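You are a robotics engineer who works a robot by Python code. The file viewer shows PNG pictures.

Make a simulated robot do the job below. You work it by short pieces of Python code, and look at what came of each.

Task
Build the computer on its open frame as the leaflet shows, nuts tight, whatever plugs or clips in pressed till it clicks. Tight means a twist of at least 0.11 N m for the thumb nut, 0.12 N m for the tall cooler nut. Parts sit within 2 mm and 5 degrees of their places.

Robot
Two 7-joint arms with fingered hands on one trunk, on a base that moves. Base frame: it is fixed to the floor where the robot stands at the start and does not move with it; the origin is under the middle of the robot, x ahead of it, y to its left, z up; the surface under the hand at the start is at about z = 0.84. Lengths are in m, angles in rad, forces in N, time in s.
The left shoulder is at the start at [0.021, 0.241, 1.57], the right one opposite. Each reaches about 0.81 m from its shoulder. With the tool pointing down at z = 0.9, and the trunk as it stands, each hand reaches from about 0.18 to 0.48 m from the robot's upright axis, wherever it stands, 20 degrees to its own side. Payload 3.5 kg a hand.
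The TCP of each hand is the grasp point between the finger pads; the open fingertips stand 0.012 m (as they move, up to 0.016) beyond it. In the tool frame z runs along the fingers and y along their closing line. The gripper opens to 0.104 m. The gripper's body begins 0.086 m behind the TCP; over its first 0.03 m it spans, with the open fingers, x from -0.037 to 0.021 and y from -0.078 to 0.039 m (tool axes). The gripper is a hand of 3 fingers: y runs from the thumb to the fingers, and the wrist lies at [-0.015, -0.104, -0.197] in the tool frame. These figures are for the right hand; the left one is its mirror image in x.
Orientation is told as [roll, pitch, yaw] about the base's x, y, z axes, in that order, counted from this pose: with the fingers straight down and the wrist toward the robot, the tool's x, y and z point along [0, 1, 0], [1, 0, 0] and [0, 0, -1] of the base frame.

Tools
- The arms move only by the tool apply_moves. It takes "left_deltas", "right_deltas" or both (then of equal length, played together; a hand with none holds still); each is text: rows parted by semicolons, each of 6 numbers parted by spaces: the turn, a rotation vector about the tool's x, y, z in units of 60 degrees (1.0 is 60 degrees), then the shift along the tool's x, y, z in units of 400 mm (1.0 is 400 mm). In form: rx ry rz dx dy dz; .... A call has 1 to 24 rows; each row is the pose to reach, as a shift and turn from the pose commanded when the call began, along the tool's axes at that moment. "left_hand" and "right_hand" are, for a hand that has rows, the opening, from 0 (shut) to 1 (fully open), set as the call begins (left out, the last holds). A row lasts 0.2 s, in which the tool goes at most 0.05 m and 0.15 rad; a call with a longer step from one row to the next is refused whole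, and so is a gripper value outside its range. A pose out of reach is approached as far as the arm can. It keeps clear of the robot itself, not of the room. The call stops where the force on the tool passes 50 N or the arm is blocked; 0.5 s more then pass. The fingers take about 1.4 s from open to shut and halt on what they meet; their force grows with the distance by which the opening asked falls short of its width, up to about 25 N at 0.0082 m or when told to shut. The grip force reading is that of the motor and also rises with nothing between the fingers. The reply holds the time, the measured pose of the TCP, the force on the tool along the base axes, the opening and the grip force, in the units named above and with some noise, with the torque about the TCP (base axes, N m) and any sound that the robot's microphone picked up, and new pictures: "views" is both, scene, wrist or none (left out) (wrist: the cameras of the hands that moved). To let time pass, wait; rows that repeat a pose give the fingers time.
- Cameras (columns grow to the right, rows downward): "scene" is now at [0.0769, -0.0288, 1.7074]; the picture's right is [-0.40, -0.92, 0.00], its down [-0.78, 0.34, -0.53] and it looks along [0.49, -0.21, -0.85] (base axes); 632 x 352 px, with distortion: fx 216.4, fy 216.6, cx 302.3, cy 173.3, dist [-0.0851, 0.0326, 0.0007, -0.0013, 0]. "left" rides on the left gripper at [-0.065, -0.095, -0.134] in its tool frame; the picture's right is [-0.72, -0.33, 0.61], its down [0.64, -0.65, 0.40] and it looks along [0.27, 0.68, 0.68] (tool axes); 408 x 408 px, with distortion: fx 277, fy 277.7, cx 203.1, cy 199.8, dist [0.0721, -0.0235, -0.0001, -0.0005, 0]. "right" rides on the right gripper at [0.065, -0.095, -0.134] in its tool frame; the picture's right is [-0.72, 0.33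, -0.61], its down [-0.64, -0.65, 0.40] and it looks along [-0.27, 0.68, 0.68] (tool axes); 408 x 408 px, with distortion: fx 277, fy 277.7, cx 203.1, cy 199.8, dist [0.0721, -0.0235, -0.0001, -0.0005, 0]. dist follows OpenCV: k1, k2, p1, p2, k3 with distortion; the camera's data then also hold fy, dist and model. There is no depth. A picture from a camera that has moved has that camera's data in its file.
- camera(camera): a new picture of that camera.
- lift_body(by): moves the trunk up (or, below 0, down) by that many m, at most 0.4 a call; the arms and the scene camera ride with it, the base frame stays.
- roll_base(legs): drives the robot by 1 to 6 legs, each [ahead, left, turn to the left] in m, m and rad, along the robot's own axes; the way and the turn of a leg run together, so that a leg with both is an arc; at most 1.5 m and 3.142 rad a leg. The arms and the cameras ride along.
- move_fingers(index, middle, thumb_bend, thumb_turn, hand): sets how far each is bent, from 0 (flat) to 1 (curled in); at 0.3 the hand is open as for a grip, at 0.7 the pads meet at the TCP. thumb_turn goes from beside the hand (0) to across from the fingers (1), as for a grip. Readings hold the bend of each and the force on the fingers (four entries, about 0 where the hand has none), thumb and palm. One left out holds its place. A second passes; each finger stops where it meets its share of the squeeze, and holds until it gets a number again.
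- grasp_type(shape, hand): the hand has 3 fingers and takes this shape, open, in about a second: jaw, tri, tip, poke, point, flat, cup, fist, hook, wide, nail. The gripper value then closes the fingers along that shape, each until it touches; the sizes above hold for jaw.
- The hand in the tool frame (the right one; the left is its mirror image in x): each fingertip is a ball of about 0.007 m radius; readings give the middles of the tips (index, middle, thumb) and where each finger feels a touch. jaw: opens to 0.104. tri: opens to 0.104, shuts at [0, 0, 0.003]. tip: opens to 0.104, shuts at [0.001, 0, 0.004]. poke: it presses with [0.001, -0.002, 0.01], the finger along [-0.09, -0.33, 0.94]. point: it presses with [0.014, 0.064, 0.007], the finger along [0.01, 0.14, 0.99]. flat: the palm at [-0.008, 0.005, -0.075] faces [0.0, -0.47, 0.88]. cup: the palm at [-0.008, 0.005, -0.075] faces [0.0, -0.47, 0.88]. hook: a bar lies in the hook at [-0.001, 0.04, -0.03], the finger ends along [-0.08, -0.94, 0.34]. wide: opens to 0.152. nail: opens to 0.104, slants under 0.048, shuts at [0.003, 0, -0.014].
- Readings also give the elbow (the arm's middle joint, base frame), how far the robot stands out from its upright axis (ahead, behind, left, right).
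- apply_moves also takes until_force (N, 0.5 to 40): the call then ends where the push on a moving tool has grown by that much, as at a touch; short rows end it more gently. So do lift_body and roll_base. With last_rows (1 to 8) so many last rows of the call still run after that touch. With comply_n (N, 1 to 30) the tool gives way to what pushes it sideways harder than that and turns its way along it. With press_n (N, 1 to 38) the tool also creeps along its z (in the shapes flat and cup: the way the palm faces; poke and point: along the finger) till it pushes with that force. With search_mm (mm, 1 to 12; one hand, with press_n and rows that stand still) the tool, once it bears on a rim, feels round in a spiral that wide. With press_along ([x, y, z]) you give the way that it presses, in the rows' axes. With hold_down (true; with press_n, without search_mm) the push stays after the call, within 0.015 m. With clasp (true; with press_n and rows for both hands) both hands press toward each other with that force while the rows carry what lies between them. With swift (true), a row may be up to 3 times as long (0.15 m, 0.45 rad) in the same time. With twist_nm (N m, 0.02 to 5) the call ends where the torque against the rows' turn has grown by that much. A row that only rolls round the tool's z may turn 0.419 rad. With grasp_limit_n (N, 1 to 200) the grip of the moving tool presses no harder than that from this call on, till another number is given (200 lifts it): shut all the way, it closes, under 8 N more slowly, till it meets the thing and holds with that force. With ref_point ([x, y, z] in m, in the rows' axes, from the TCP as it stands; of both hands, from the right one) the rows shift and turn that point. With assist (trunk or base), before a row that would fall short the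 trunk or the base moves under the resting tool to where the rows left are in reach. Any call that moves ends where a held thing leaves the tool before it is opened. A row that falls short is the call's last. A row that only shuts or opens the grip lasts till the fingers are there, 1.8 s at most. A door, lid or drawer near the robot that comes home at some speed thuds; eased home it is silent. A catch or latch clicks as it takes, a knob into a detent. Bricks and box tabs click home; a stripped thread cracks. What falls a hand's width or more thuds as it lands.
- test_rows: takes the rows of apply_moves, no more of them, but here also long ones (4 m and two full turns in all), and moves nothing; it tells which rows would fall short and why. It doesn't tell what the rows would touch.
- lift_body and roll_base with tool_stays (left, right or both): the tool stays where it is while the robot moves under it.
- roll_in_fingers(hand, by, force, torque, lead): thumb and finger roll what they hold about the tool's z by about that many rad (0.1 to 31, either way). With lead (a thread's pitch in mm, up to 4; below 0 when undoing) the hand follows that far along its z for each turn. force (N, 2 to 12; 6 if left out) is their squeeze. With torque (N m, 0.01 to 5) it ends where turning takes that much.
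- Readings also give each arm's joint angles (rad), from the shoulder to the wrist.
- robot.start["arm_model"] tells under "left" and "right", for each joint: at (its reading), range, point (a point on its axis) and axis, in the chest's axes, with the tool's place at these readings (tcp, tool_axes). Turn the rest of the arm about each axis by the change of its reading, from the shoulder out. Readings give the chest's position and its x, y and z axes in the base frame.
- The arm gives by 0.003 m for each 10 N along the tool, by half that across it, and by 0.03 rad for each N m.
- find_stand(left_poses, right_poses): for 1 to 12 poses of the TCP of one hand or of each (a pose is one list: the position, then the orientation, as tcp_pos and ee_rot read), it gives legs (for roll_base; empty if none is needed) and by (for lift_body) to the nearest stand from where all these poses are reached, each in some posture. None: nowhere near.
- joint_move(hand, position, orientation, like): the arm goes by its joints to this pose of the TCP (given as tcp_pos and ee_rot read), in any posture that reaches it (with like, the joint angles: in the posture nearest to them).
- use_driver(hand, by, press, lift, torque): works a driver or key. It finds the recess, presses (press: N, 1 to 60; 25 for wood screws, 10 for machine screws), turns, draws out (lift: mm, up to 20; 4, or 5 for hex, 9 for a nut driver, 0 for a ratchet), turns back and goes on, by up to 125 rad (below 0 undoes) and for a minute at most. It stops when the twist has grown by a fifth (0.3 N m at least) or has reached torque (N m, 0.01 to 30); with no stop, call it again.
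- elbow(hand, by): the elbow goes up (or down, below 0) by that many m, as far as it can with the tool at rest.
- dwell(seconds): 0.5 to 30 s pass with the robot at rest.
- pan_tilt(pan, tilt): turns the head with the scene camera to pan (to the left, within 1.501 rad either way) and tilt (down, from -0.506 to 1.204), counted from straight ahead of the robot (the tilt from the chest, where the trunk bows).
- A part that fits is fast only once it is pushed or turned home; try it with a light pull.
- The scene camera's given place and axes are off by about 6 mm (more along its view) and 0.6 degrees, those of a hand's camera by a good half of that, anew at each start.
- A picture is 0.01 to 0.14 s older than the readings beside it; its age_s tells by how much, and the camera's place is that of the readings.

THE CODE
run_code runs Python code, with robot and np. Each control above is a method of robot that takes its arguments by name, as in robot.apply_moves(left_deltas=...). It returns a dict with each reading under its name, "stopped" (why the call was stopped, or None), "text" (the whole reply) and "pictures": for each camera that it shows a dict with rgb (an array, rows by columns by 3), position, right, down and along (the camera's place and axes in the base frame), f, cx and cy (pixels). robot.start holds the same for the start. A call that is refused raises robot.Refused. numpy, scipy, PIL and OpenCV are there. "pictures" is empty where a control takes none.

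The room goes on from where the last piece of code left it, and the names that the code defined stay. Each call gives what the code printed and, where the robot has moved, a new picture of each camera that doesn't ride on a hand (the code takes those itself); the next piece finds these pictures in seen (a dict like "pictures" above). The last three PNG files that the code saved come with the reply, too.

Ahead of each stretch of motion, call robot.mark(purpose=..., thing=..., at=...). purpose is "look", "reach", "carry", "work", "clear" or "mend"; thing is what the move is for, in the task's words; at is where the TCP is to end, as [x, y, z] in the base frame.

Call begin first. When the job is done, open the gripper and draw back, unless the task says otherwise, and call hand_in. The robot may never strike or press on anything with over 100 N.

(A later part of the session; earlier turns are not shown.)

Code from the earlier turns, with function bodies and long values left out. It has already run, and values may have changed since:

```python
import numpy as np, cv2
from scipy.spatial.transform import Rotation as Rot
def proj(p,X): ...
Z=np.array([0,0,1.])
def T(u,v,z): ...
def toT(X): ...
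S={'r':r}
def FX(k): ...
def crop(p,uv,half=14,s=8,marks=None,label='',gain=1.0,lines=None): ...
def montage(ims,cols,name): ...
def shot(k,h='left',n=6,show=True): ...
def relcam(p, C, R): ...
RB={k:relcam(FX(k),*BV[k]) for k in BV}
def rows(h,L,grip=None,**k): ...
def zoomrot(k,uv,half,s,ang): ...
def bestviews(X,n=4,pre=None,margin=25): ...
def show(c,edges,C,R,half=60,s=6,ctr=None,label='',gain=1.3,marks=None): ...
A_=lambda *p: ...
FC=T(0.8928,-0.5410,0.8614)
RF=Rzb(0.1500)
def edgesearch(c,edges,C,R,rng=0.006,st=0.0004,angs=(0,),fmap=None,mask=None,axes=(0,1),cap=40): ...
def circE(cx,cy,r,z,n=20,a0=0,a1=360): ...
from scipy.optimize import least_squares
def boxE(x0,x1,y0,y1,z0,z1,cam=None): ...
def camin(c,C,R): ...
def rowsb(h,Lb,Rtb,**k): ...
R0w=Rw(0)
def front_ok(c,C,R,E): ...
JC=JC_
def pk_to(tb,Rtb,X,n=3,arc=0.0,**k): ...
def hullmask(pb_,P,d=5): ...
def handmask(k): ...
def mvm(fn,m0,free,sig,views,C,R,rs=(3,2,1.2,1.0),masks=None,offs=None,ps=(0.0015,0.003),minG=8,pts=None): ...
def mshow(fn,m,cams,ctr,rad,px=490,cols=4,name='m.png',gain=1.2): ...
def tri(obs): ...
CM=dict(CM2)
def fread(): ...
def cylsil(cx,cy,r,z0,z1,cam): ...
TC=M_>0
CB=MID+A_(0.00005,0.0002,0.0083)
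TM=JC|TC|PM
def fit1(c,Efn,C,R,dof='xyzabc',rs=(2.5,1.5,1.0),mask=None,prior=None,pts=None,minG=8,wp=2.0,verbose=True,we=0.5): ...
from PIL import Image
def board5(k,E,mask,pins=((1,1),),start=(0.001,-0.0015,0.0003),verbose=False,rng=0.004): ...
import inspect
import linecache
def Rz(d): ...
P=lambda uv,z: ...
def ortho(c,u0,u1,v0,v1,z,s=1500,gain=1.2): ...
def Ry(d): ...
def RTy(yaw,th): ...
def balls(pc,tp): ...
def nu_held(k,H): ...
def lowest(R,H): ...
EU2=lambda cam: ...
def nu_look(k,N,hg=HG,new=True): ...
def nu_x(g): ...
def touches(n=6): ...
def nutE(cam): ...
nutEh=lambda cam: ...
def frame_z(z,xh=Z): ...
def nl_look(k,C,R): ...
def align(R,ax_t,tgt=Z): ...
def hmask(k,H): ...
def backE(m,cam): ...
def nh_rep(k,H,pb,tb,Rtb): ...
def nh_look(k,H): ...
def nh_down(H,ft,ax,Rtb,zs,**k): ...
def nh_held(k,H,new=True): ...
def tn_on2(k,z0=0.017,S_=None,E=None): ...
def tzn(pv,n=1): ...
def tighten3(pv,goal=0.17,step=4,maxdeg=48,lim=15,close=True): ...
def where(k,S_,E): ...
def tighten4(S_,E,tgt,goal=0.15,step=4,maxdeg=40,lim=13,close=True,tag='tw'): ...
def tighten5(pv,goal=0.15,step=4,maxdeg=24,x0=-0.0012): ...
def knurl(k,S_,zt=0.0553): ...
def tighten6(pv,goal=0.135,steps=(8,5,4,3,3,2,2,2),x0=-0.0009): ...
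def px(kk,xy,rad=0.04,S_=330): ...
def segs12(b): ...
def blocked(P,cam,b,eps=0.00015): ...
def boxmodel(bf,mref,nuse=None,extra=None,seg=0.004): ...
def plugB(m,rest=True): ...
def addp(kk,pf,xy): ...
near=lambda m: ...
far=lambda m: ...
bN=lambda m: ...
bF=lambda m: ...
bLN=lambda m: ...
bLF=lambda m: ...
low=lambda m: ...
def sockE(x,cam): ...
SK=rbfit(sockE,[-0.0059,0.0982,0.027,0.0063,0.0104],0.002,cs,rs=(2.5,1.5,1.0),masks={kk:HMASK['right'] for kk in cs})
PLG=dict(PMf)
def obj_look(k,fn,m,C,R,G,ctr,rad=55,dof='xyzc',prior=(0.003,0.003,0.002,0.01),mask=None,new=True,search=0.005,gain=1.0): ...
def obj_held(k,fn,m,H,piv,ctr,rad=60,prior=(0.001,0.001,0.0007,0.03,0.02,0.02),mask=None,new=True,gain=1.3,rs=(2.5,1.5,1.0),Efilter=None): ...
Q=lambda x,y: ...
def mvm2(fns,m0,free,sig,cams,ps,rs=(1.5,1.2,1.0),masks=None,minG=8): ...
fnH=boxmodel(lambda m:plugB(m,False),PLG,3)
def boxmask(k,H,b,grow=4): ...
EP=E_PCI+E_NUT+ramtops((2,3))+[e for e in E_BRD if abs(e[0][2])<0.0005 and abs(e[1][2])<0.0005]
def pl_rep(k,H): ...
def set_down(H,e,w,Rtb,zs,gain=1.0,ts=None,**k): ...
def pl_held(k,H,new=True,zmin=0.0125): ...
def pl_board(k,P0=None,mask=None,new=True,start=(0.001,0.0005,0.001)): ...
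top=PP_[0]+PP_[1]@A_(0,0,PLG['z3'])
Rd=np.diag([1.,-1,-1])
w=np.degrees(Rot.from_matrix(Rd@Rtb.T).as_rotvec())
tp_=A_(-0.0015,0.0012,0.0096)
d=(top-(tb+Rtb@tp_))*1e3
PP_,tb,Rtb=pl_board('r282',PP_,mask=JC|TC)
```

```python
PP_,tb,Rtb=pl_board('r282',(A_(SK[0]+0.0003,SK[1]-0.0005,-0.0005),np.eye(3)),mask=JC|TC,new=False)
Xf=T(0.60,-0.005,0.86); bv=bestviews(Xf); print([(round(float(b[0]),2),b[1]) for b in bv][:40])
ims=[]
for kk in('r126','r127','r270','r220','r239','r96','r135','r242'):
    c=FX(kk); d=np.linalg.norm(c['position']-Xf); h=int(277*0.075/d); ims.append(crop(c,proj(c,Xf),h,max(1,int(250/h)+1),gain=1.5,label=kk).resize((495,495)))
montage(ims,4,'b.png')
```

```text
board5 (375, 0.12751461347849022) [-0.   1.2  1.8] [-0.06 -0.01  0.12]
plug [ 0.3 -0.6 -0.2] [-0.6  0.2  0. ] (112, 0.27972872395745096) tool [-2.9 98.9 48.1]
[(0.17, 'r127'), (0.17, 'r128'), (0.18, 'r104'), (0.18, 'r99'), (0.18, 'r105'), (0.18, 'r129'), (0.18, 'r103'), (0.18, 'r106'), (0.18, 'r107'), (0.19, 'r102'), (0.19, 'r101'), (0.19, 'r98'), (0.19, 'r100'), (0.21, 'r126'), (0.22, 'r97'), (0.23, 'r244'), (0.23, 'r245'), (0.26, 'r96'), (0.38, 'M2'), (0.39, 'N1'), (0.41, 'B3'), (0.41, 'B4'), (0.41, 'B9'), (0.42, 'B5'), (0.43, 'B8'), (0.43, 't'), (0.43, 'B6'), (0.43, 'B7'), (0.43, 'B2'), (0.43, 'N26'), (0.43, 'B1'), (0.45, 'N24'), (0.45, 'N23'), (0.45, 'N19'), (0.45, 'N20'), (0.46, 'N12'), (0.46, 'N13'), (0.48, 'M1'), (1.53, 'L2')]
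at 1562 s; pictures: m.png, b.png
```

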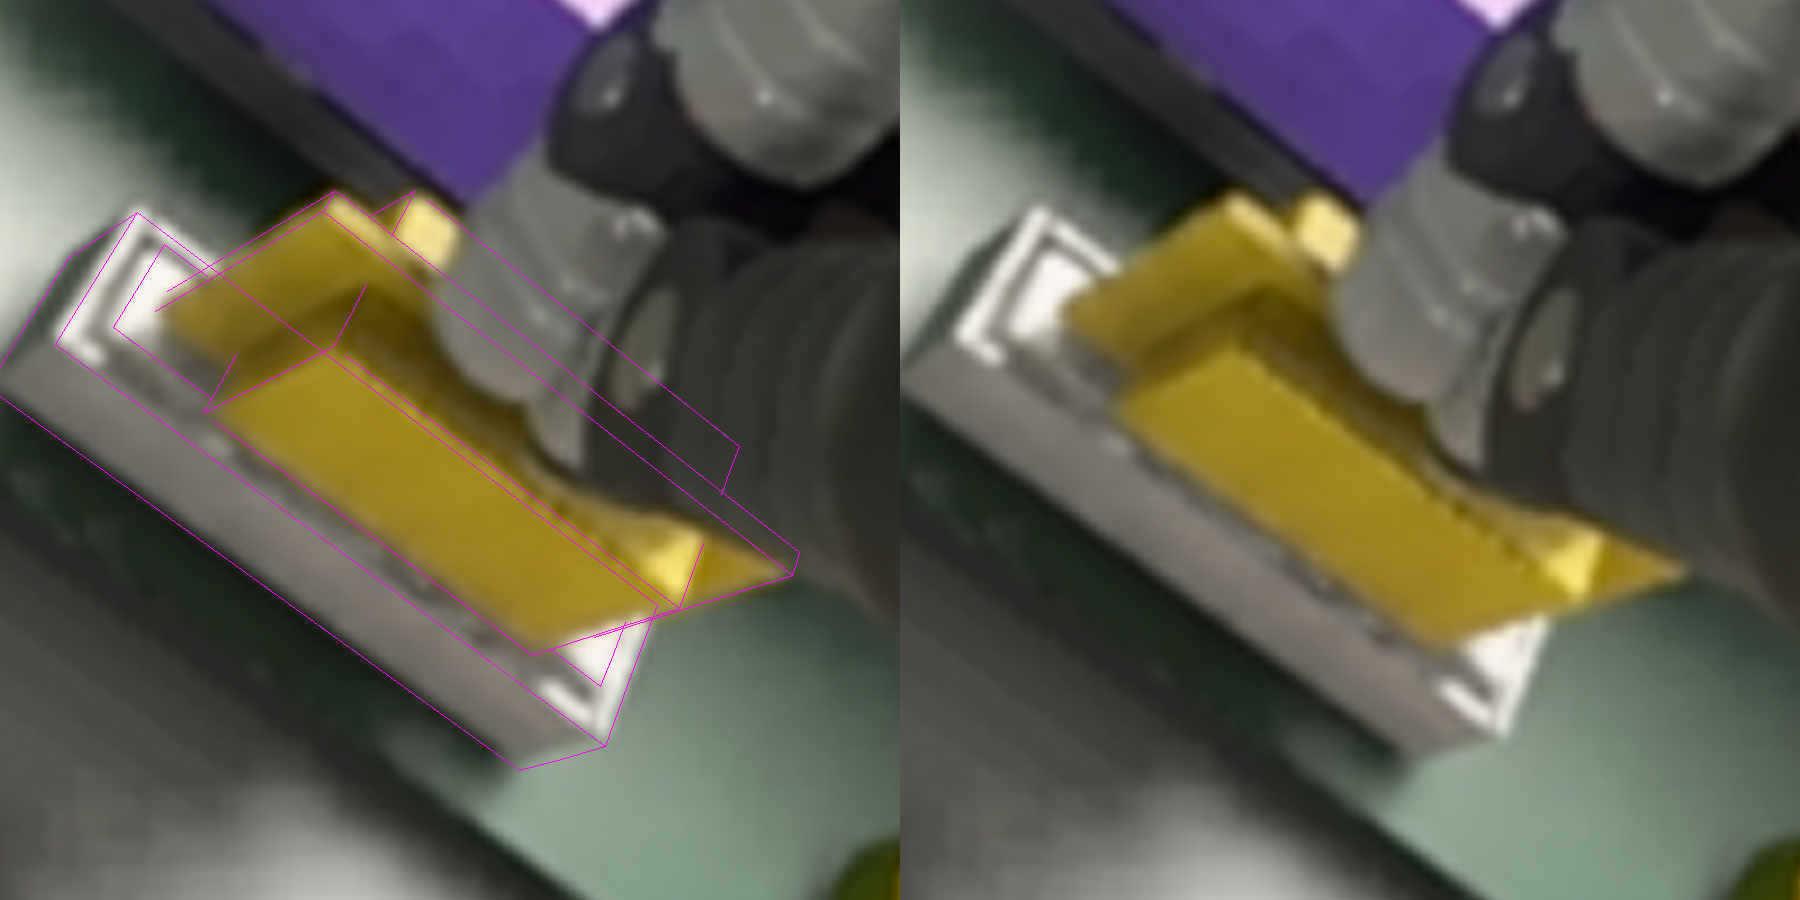

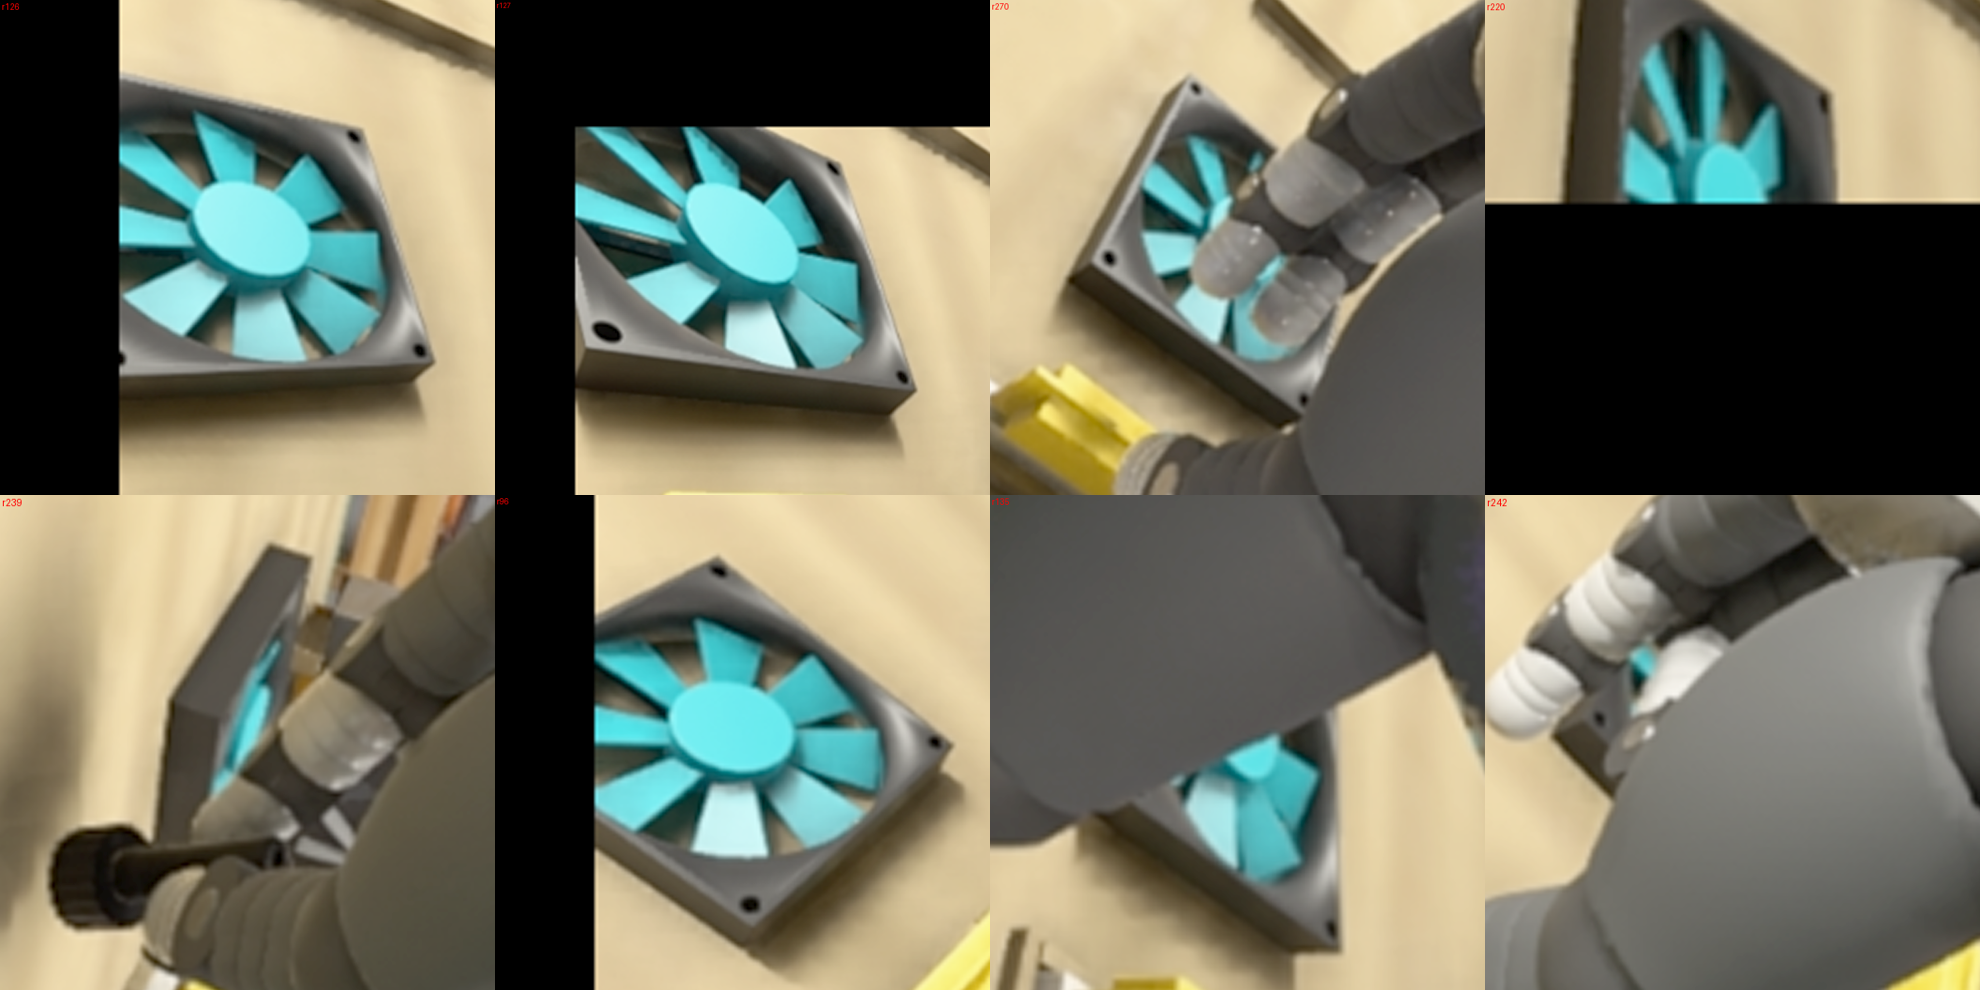

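```python
def fpx(kk,xy):
    c=FX(kk); d=np.linalg.norm(c['position']-Xf); h=int(277*0.075/d); return (c,proj(c,Xf)-h+np.array(xy)*2*h/495)
for nm,obs in dict(a=[('r96',(256,409)),('r127',(112,331)),('r270',(119,259))],b=[('r96',(440,246)),('r127',(407,376)),('r126',(420,350)),('r270',(314,399))],c=[('r96',(223,75)),('r127',(338,167)),('r126',(354,136))]).items():
    X,e=tri([fpx(*o) for o in obs]); print(nm,toT(X),e)
def fanE(m,cam):
    s=m['s']; E=boxE(-s,s,-s,s,0,m['h'],cam)
    for i in(1,-1):
        for j in(1,-1): E+=circE(i*m['po'],j*m['po'],m['rh'],m['h'],8)
    return E
FM0=dict(s=0.040,h=0.015,po=0.03575,rh=0.002)
CF=T(0.5975,-0.0045,0.8455); vs=['r126','r127','r270','r96','r104','r239']
mk={kk:handmask(kk) for kk in vs}; mk['r270']=mk['r270']|JC|TM
offs={}
for kk in vs:
    c=relcam(FX(kk),CF,R0w); Cc,Rr=edgesearch(c,front_ok(c,np.zeros(3),np.eye(3),fanE(FM0,c['position'])),np.zeros(3),np.eye(3),rng=0.008,st=0.0005,mask=mk[kk]); offs[kk]=np.r_[Cc,0,0,0]; print(kk,(Cc*1e3).round(1))
CF=CF+R0w@np.median([o[:3] for o in offs.values()],0); md=np.median([o for o in offs.values()],0); offs={kk:o-md for kk,o in offs.items()}
FM,offs,cams=mvm(fanE,FM0,['s','h','po','rh'],0.001,vs,CF,R0w,rs=(2,1.5,1.0),offs=offs,masks=mk)
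mshow(fanE,FM,cams,(0,0,0.01),0.07,px=660,cols=3,gain=1.5); print(toT(CF))
```

```text
a [0.6323 0.0287 0.8618] [[-0.26, 0.43], [-0.51, -0.42], [0.47, 0.3]]
b [0.5606 0.0234 0.8612] [[-0.6, -0.03], [0.64, -0.8], [-0.95, 0.99], [0.64, 0.47]]
c [ 0.5645 -0.0479  0.8612] [[-0.21, -0.39], [0.55, -0.18], [-0.52, 0.6]]
r126 [ 0.5 -2.5  0. ]
r127 [-0.5 -7.   0. ]
r270 [-0.5 -7.5  0. ]
r96 [-1.  -6.5  0. ]
r104 [-1.5 -0.5  0. ]
r239 [-4.5 -4.5  0. ]
n 982 med 0.21 {'s': np.float64(40.15), 'h': np.float64(14.86), 'po': np.float64(35.76), 'rh': np.float64(1.78)}
mean off [1.7 2.9 1.3] [ 1.81 -0.2   1.11]
[ 0.5968 -0.01    0.8455]
at 1562 s; pictures: m.png
```

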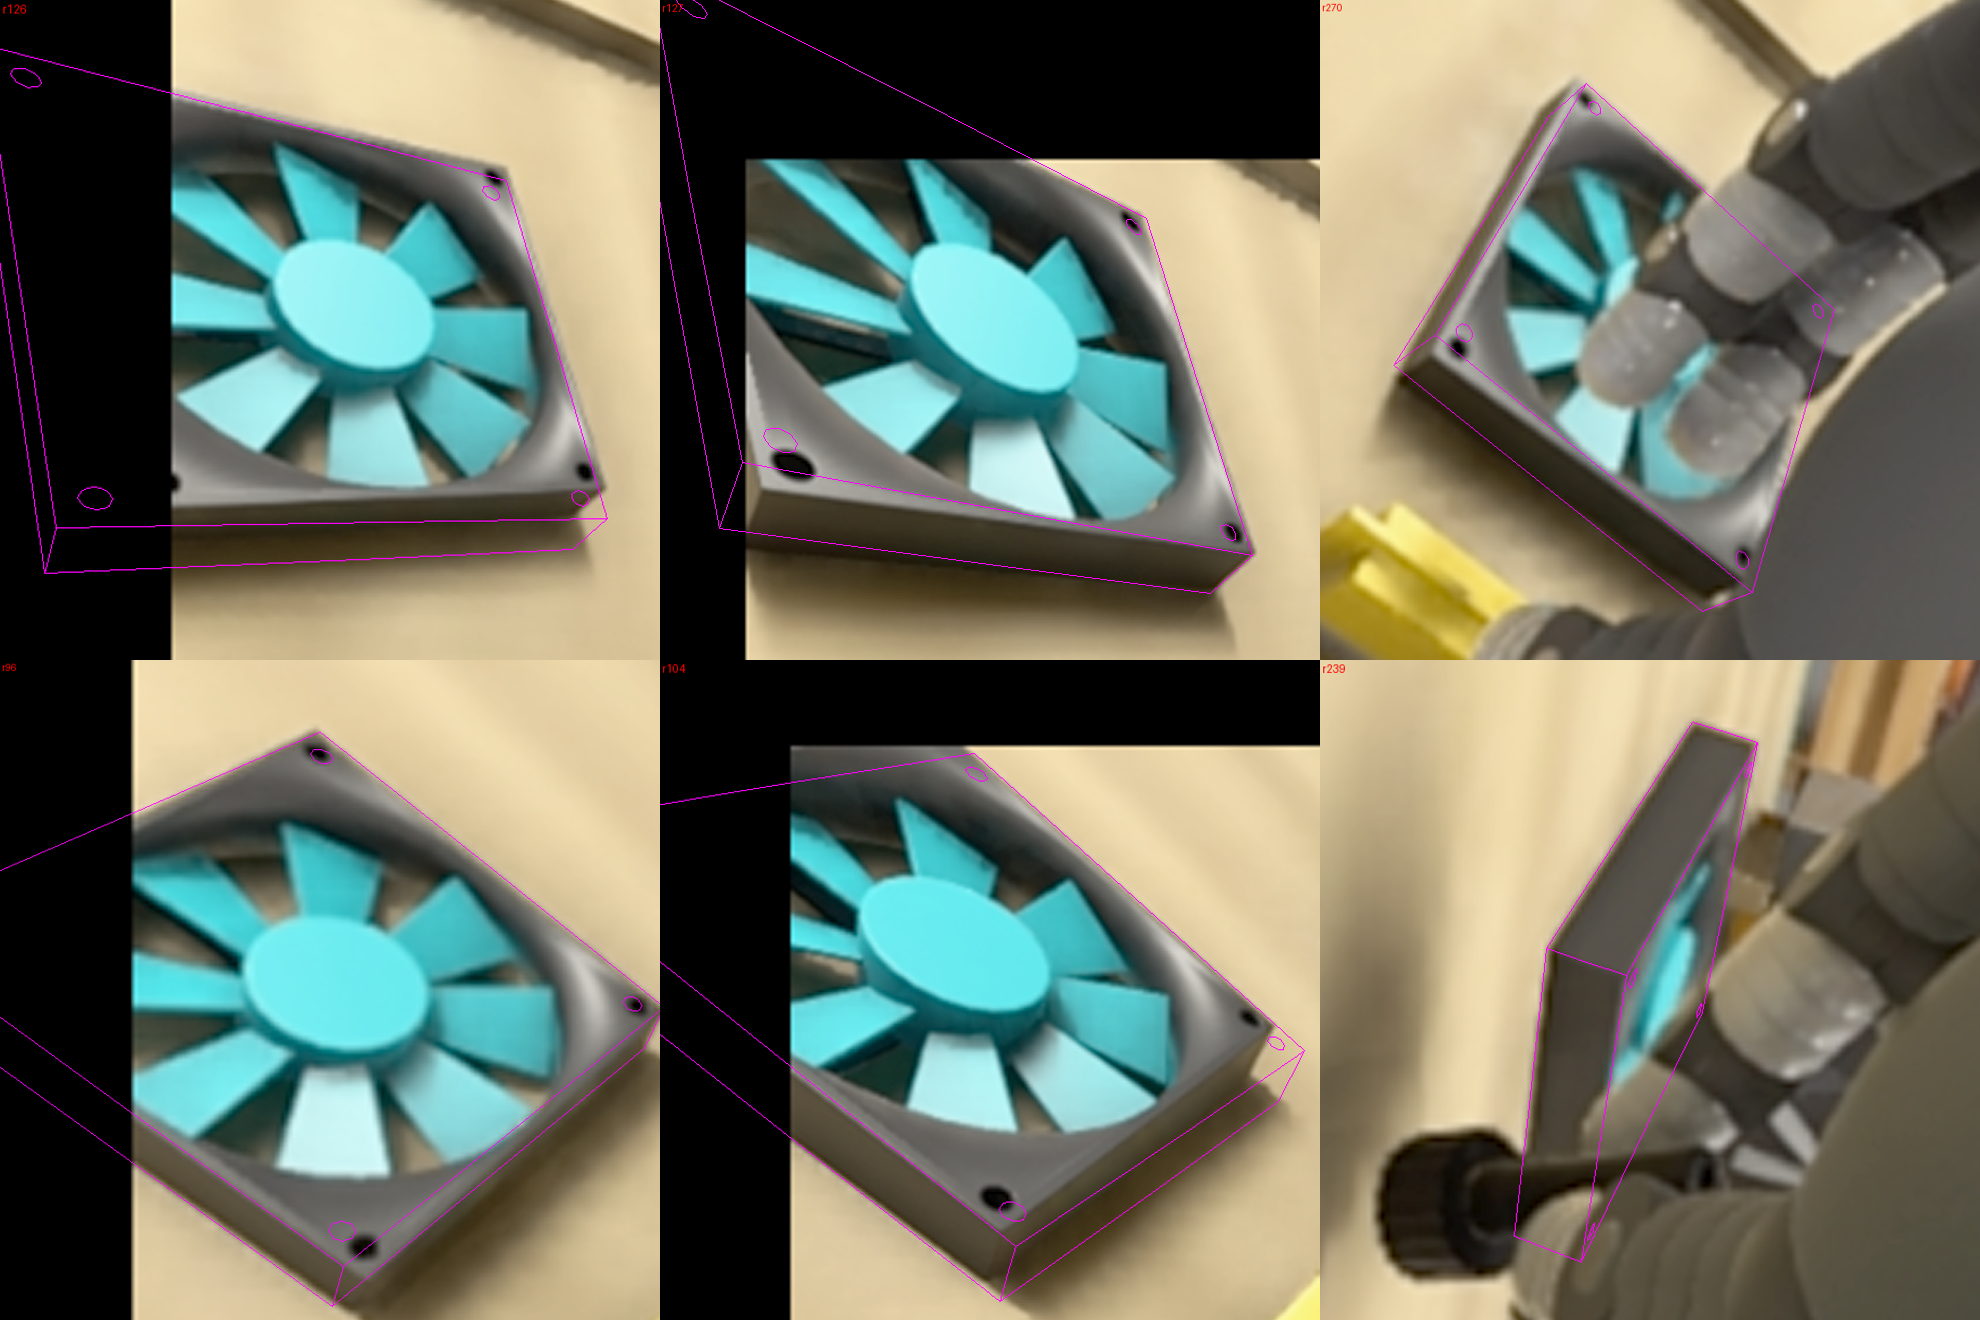

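```python
CF=T(0.5984,-0.0096,0.8457); RFn=Rz(3.7)@R0w; offs={}
for kk in vs:
    c=relcam(FX(kk),CF,RFn); Cc,Rr=edgesearch(c,front_ok(c,np.zeros(3),np.eye(3),fanE(FM0,c['position'])),np.zeros(3),np.eye(3),rng=0.003,st=0.0004,mask=mk[kk]); offs[kk]=np.r_[Cc,0,0,0]
FM,offs,cams=mvm(fanE,FM0,['s','h','po','rh'],0.001,vs,CF,RFn,rs=(2.5,1.5,1.0),offs=offs,masks=mk)
mshow(fanE,FM,cams,(0,0,0.01),0.07,px=495,cols=4,gain=1.5,name='a.png')
ks=['r229','r230','r234','r247','r260','r269','r263','r273']; ims=[]
for kk in ks:
    pb_=RB[kk]
    for s,t in((1,1),(1,-1),(-1,1),(-1,-1)):
        X=CB+A_(s*0.03575,t*0.03575,0.0); E=circE(X[0],X[1],0.0019,0.0483,10)+cylsil(X[0],X[1],0.0019,0.0428,0.0483,pb_['position'])
        d=X-pb_['position']; uv=proj(pb_,X+0.038*Z)
        ims.append(show(pb_,E,np.zeros(3),np.eye(3),10,12,ctr=X+0.038*Z,gain=1.5,label='%s %d %d'%(kk,s,t)) if (d@pb_['along']>0.05 and 0<uv[0]<408 and 0<uv[1]<408) else Image.new('RGB',(240,240)))
montage(ims,8,'m.png')
```

```text
n 1148 med 0.11 {'s': np.float64(39.66), 'h': np.float64(14.76), 'po': np.float64(35.69), 'rh': np.float64(2.32)}
mean off [-0.3  0.1  0.2] [-0.01  0.15 -0.17]
at 1562 s; pictures: a.png, m.png
```

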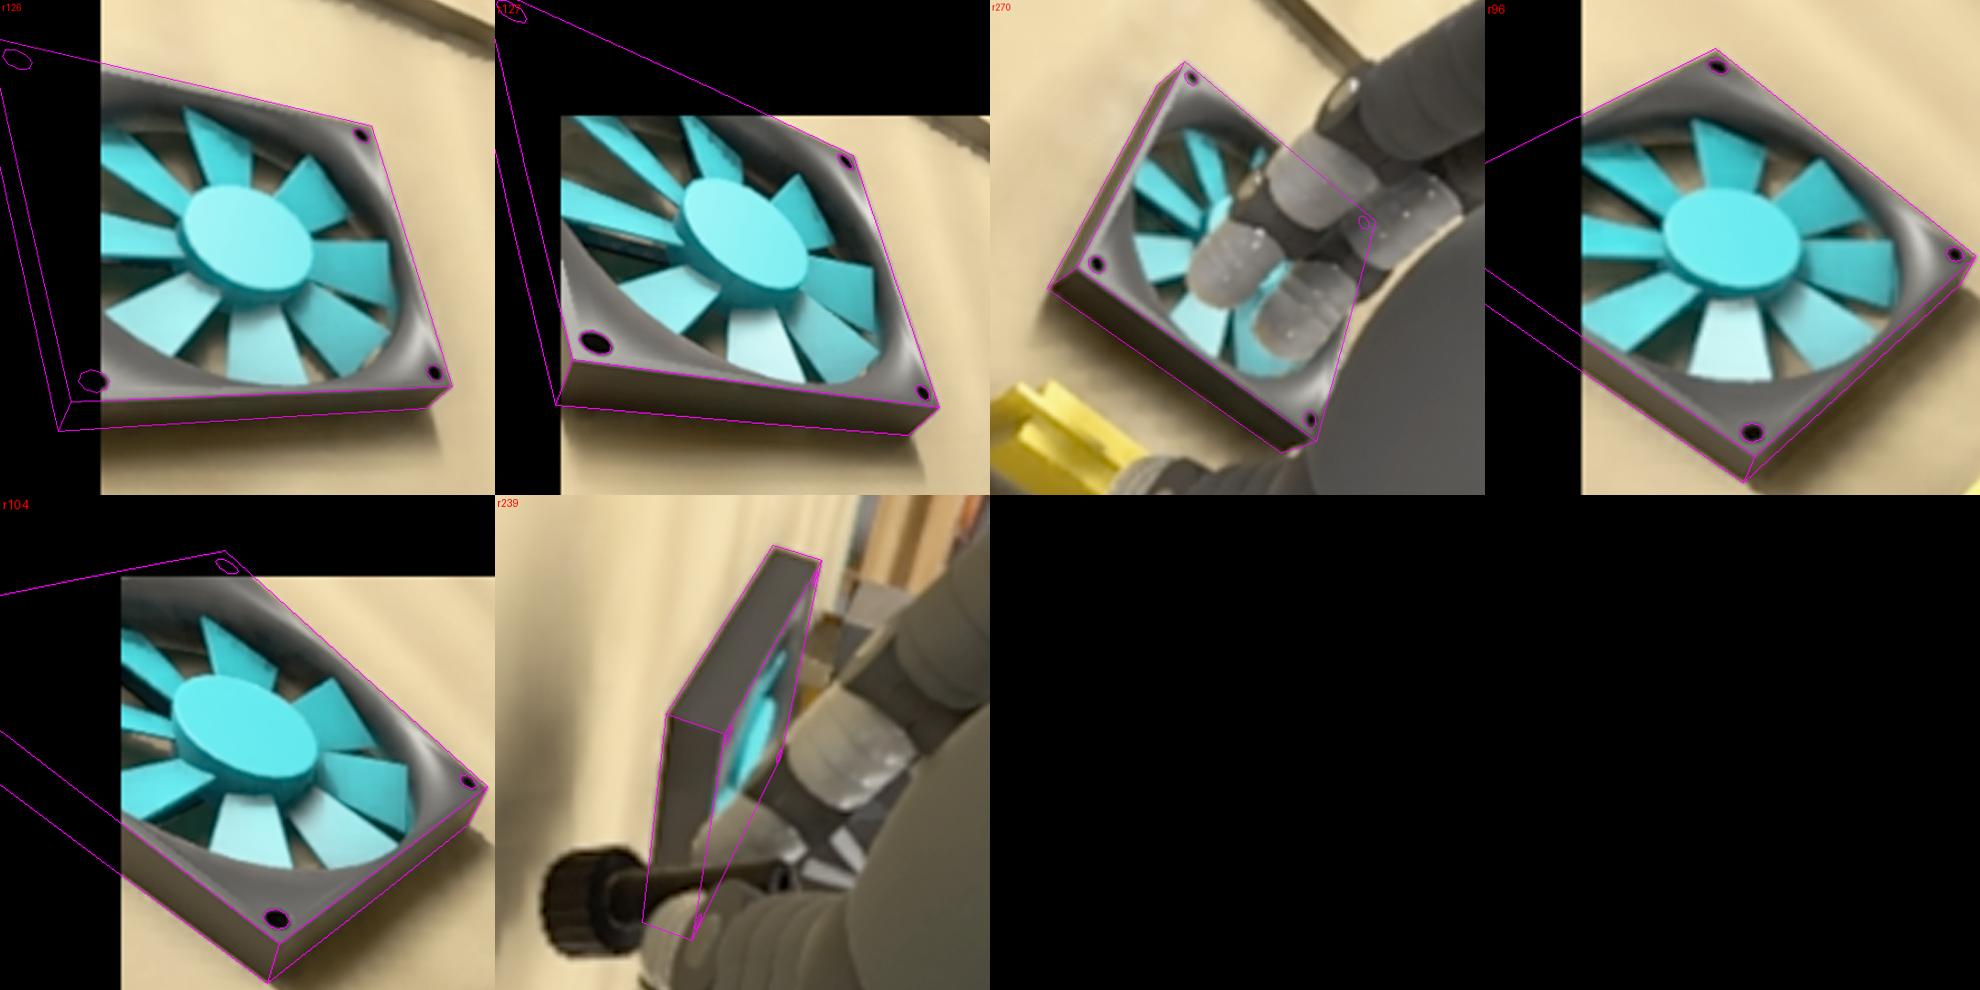

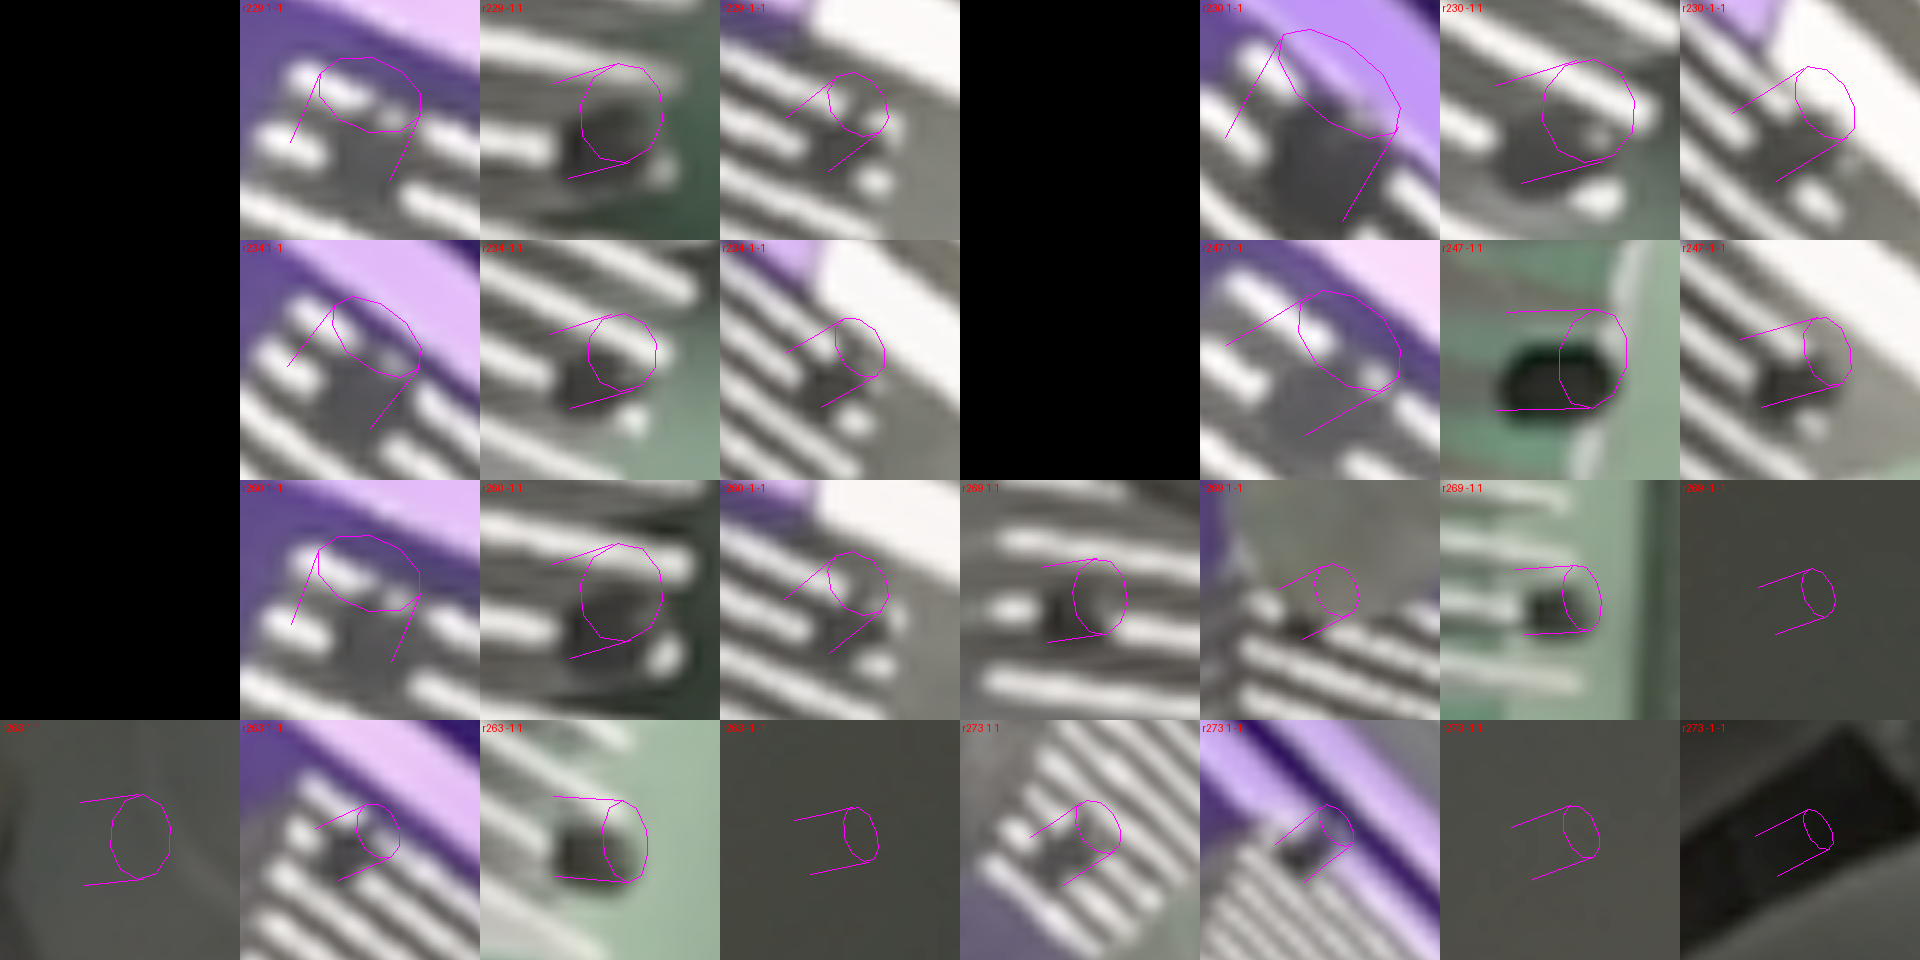

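```python
ob=dict(r229={(1,-1):(125,157),(-1,1):(127,147),(-1,-1):(120,145)},r230={(1,-1):(128,180),(-1,1):(112,152),(-1,-1):(115,148)},r234={(1,-1):(122,163),(-1,1):(117,143),(-1,-1):(112,145)},r247={(1,-1):(122,168),(-1,1):(120,147),(-1,-1):(115,142)},r260={(1,-1):(127,158),(-1,1):(128,148),(-1,-1):(120,148)},r269={(1,1):(117,137),(-1,1):(122,135)},r263={(1,-1):(117,132),(-1,1):(115,140)},r273={(1,1):(105,137),(1,-1):(105,132)})
OB=[(kk,st,proj(RB[kk],CB+A_(st[0]*0.03575,st[1]*0.03575,0.038))+(np.array(xy)-120)/12) for kk in ob for st,xy in ob[kk].items()]
def f(x): return np.concatenate([proj(RB[kk],A_(x[0],x[1],x[2])+Rz(x[3])@A_(s*x[4],t*x[4],0))-uv for kk,(s,t),uv in OB])
o=least_squares(f,[CB[0],CB[1],0.045,0,0.03575],x_scale=[1e-3,1e-3,1e-3,1,1e-3]); print((o.x*[1e3,1e3,1e3,1,1e3]).round(2),'was',(CB*1e3).round(2),np.std(o.fun).round(2))
for sel in(('r269','r263','r273'),('r229','r230','r234','r247','r260')):
    g_=lambda x:np.concatenate([proj(RB[kk],A_(x[0],x[1],o.x[2])+Rz(x[2])@A_(s*0.03575,t*0.03575,0))-uv for kk,(s,t),uv in OB if kk in sel])
    o2=least_squares(g_,[CB[0],CB[1],0],x_scale=[1e-3,1e-3,1]); print(sel,(o2.x*[1e3,1e3,1]).round(2),np.std(o2.fun).round(2))
print(CM)
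```

```text
[-31.34   5.11  45.05   0.03  35.78] was [-30.4   4.4   8.3] 0.38
('r269', 'r263', 'r273') [-30.99   5.06   0.02] 0.45
('r229', 'r230', 'r234', 'r247', 'r260') [-31.4    5.16   0.1 ] 0.28
{'hx': 0.04, 'hy': 0.04, 'z0': 0.008, 'z2': 0.0345, 'tz': 0.007, 'tw': 0.008, 'tl': 0.0688, 'hd': 0.06175, 'hr': 0.0025, 'po': 0.03575, 'pz': np.float64(0.039858956246055836), 'pr': 0.002}
at 1562 s; pictures: none, as the robot has not moved
```

```python
print(FM,toT(CF),S['r']['right_tcp_pos'],S['r']['right_ee_rot'])
print(S['r']['text'])
```

```text
{'s': np.float64(0.039659150979964475), 'h': np.float64(0.01476374572969322), 'po': np.float64(0.03568712204066714), 'rh': np.float64(0.0023157266733247945)} [ 0.5984 -0.0096  0.8457] [0.6766, -0.7102, 0.9097] [0.001, -0.008, -1.761]
time: 1561.5
left_tcp_pos: [1.1352, -1.0794, 0.9907]
left_ee_rot: [-0.001, -0.082, -1.588]
left_wrist_force: [0.1, 0.3, -0.3]
left_ft_torque: [0.01, 0.01, -0.03]
left_gripper_width: 0.0262
left_finger_force: 0.0
left_shape: tip
left_bend: [0.6, 0.93, 0.6, 1.0]
left_finger forces: [0.0, 0.0, 0.0, 0.0, 0.0, 0.0]
left_fingertips: [[0.0001, 0.0195, 0.004], [0.0089, -0.0038, -0.0467], [0.0003, -0.0203, 0.0033]]
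left_joint angles: [0.845, 1.379, -0.998, 2.503, 0.611, -1.806, 1.89]
left_elbow: [1.4215, -1.045, 1.1943]
right_tcp_pos: [0.6766, -0.7102, 0.9097]
right_ee_rot: [0.001, -0.008, -1.761]
right_wrist_force: [1.1, -2.1, 15.7]
right_ft_torque: [-0.02, -0.08, 0.03]
right_gripper_width: 0.0
right_finger_force: 8.8
right_shape: jaw
right_bend: [0.71, 0.7, 0.7, 1.0]
right_finger forces: [26.5, 0.0, 0.1, 0.1, 0.0, 0.0]
right_fingertips: [[0.0058, 0.0, 0.0032], [-0.0124, 0.0065, 0.0029], [-0.0035, -0.0005, 0.0011]]
right_touch: [[0.0044, -0.0004, 0.006], -, -]
right_joint angles: [1.342, 0.967, -1.616, 1.862, 1.084, -0.696, 0.346]
right_elbow: [0.6966, -0.3332, 1.1782]
right joints allow a turn about the tool's z of: [2.793, -2.967]
trunk travel left (down, up): [-0.339, 0.415]
robot x, y, heading: [1.1819, -0.5549, -2.469]
stands out: [0.54, 0.24, 0.599, 0.538]
chest position: [1.1541, -0.5753, 1.2457]
chest axes: [[-0.7781, -0.6206, -0.0969], [0.6235, -0.7818, -0.0005], [-0.0754, -0.0608, 0.9953]]
head pan, tilt: [-0.002, 0.85]
heard: snap
at 1562 s; pictures: none, as the robot has not moved
```

```python
zoomrot('R4',(342,160),90,10,-33)
import os,glob
print(sorted(glob.glob('*.png'),key=os.path.getmtime)[-3:])
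L=bestviews(CF+A_(0,0,0.015)); print([(round(a,3),k) for a,k,_ in L[:10]])
```

```text
['b.png', 'a.png', 'm.png']
[(np.float64(0.172), 'r127'), (np.float64(0.172), 'r128'), (np.float64(0.182), 'r104'), (np.float64(0.183), 'r99'), (np.float64(0.184), 'r105'), (np.float64(0.184), 'r129'), (np.float64(0.185), 'r103'), (np.float64(0.186), 'r106'), (np.float64(0.186), 'r107'), (np.float64(0.188), 'r102')]
at 1562 s; pictures: none, as the robot has not moved
```

```python
zoomrot('R4',(342,160),90,8,-33).save('a.png')
zoomrot('R3',(345,165),90,8,-33).save('b.png')
c=FX('r127'); show(c,fanE(FM,camin(c,CF,RFn)),CF,RFn,100,5,ctr=(0,0,0.01)).save('m.png')
```

```text
at 1562 s; pictures: a.png, b.png, m.png
```

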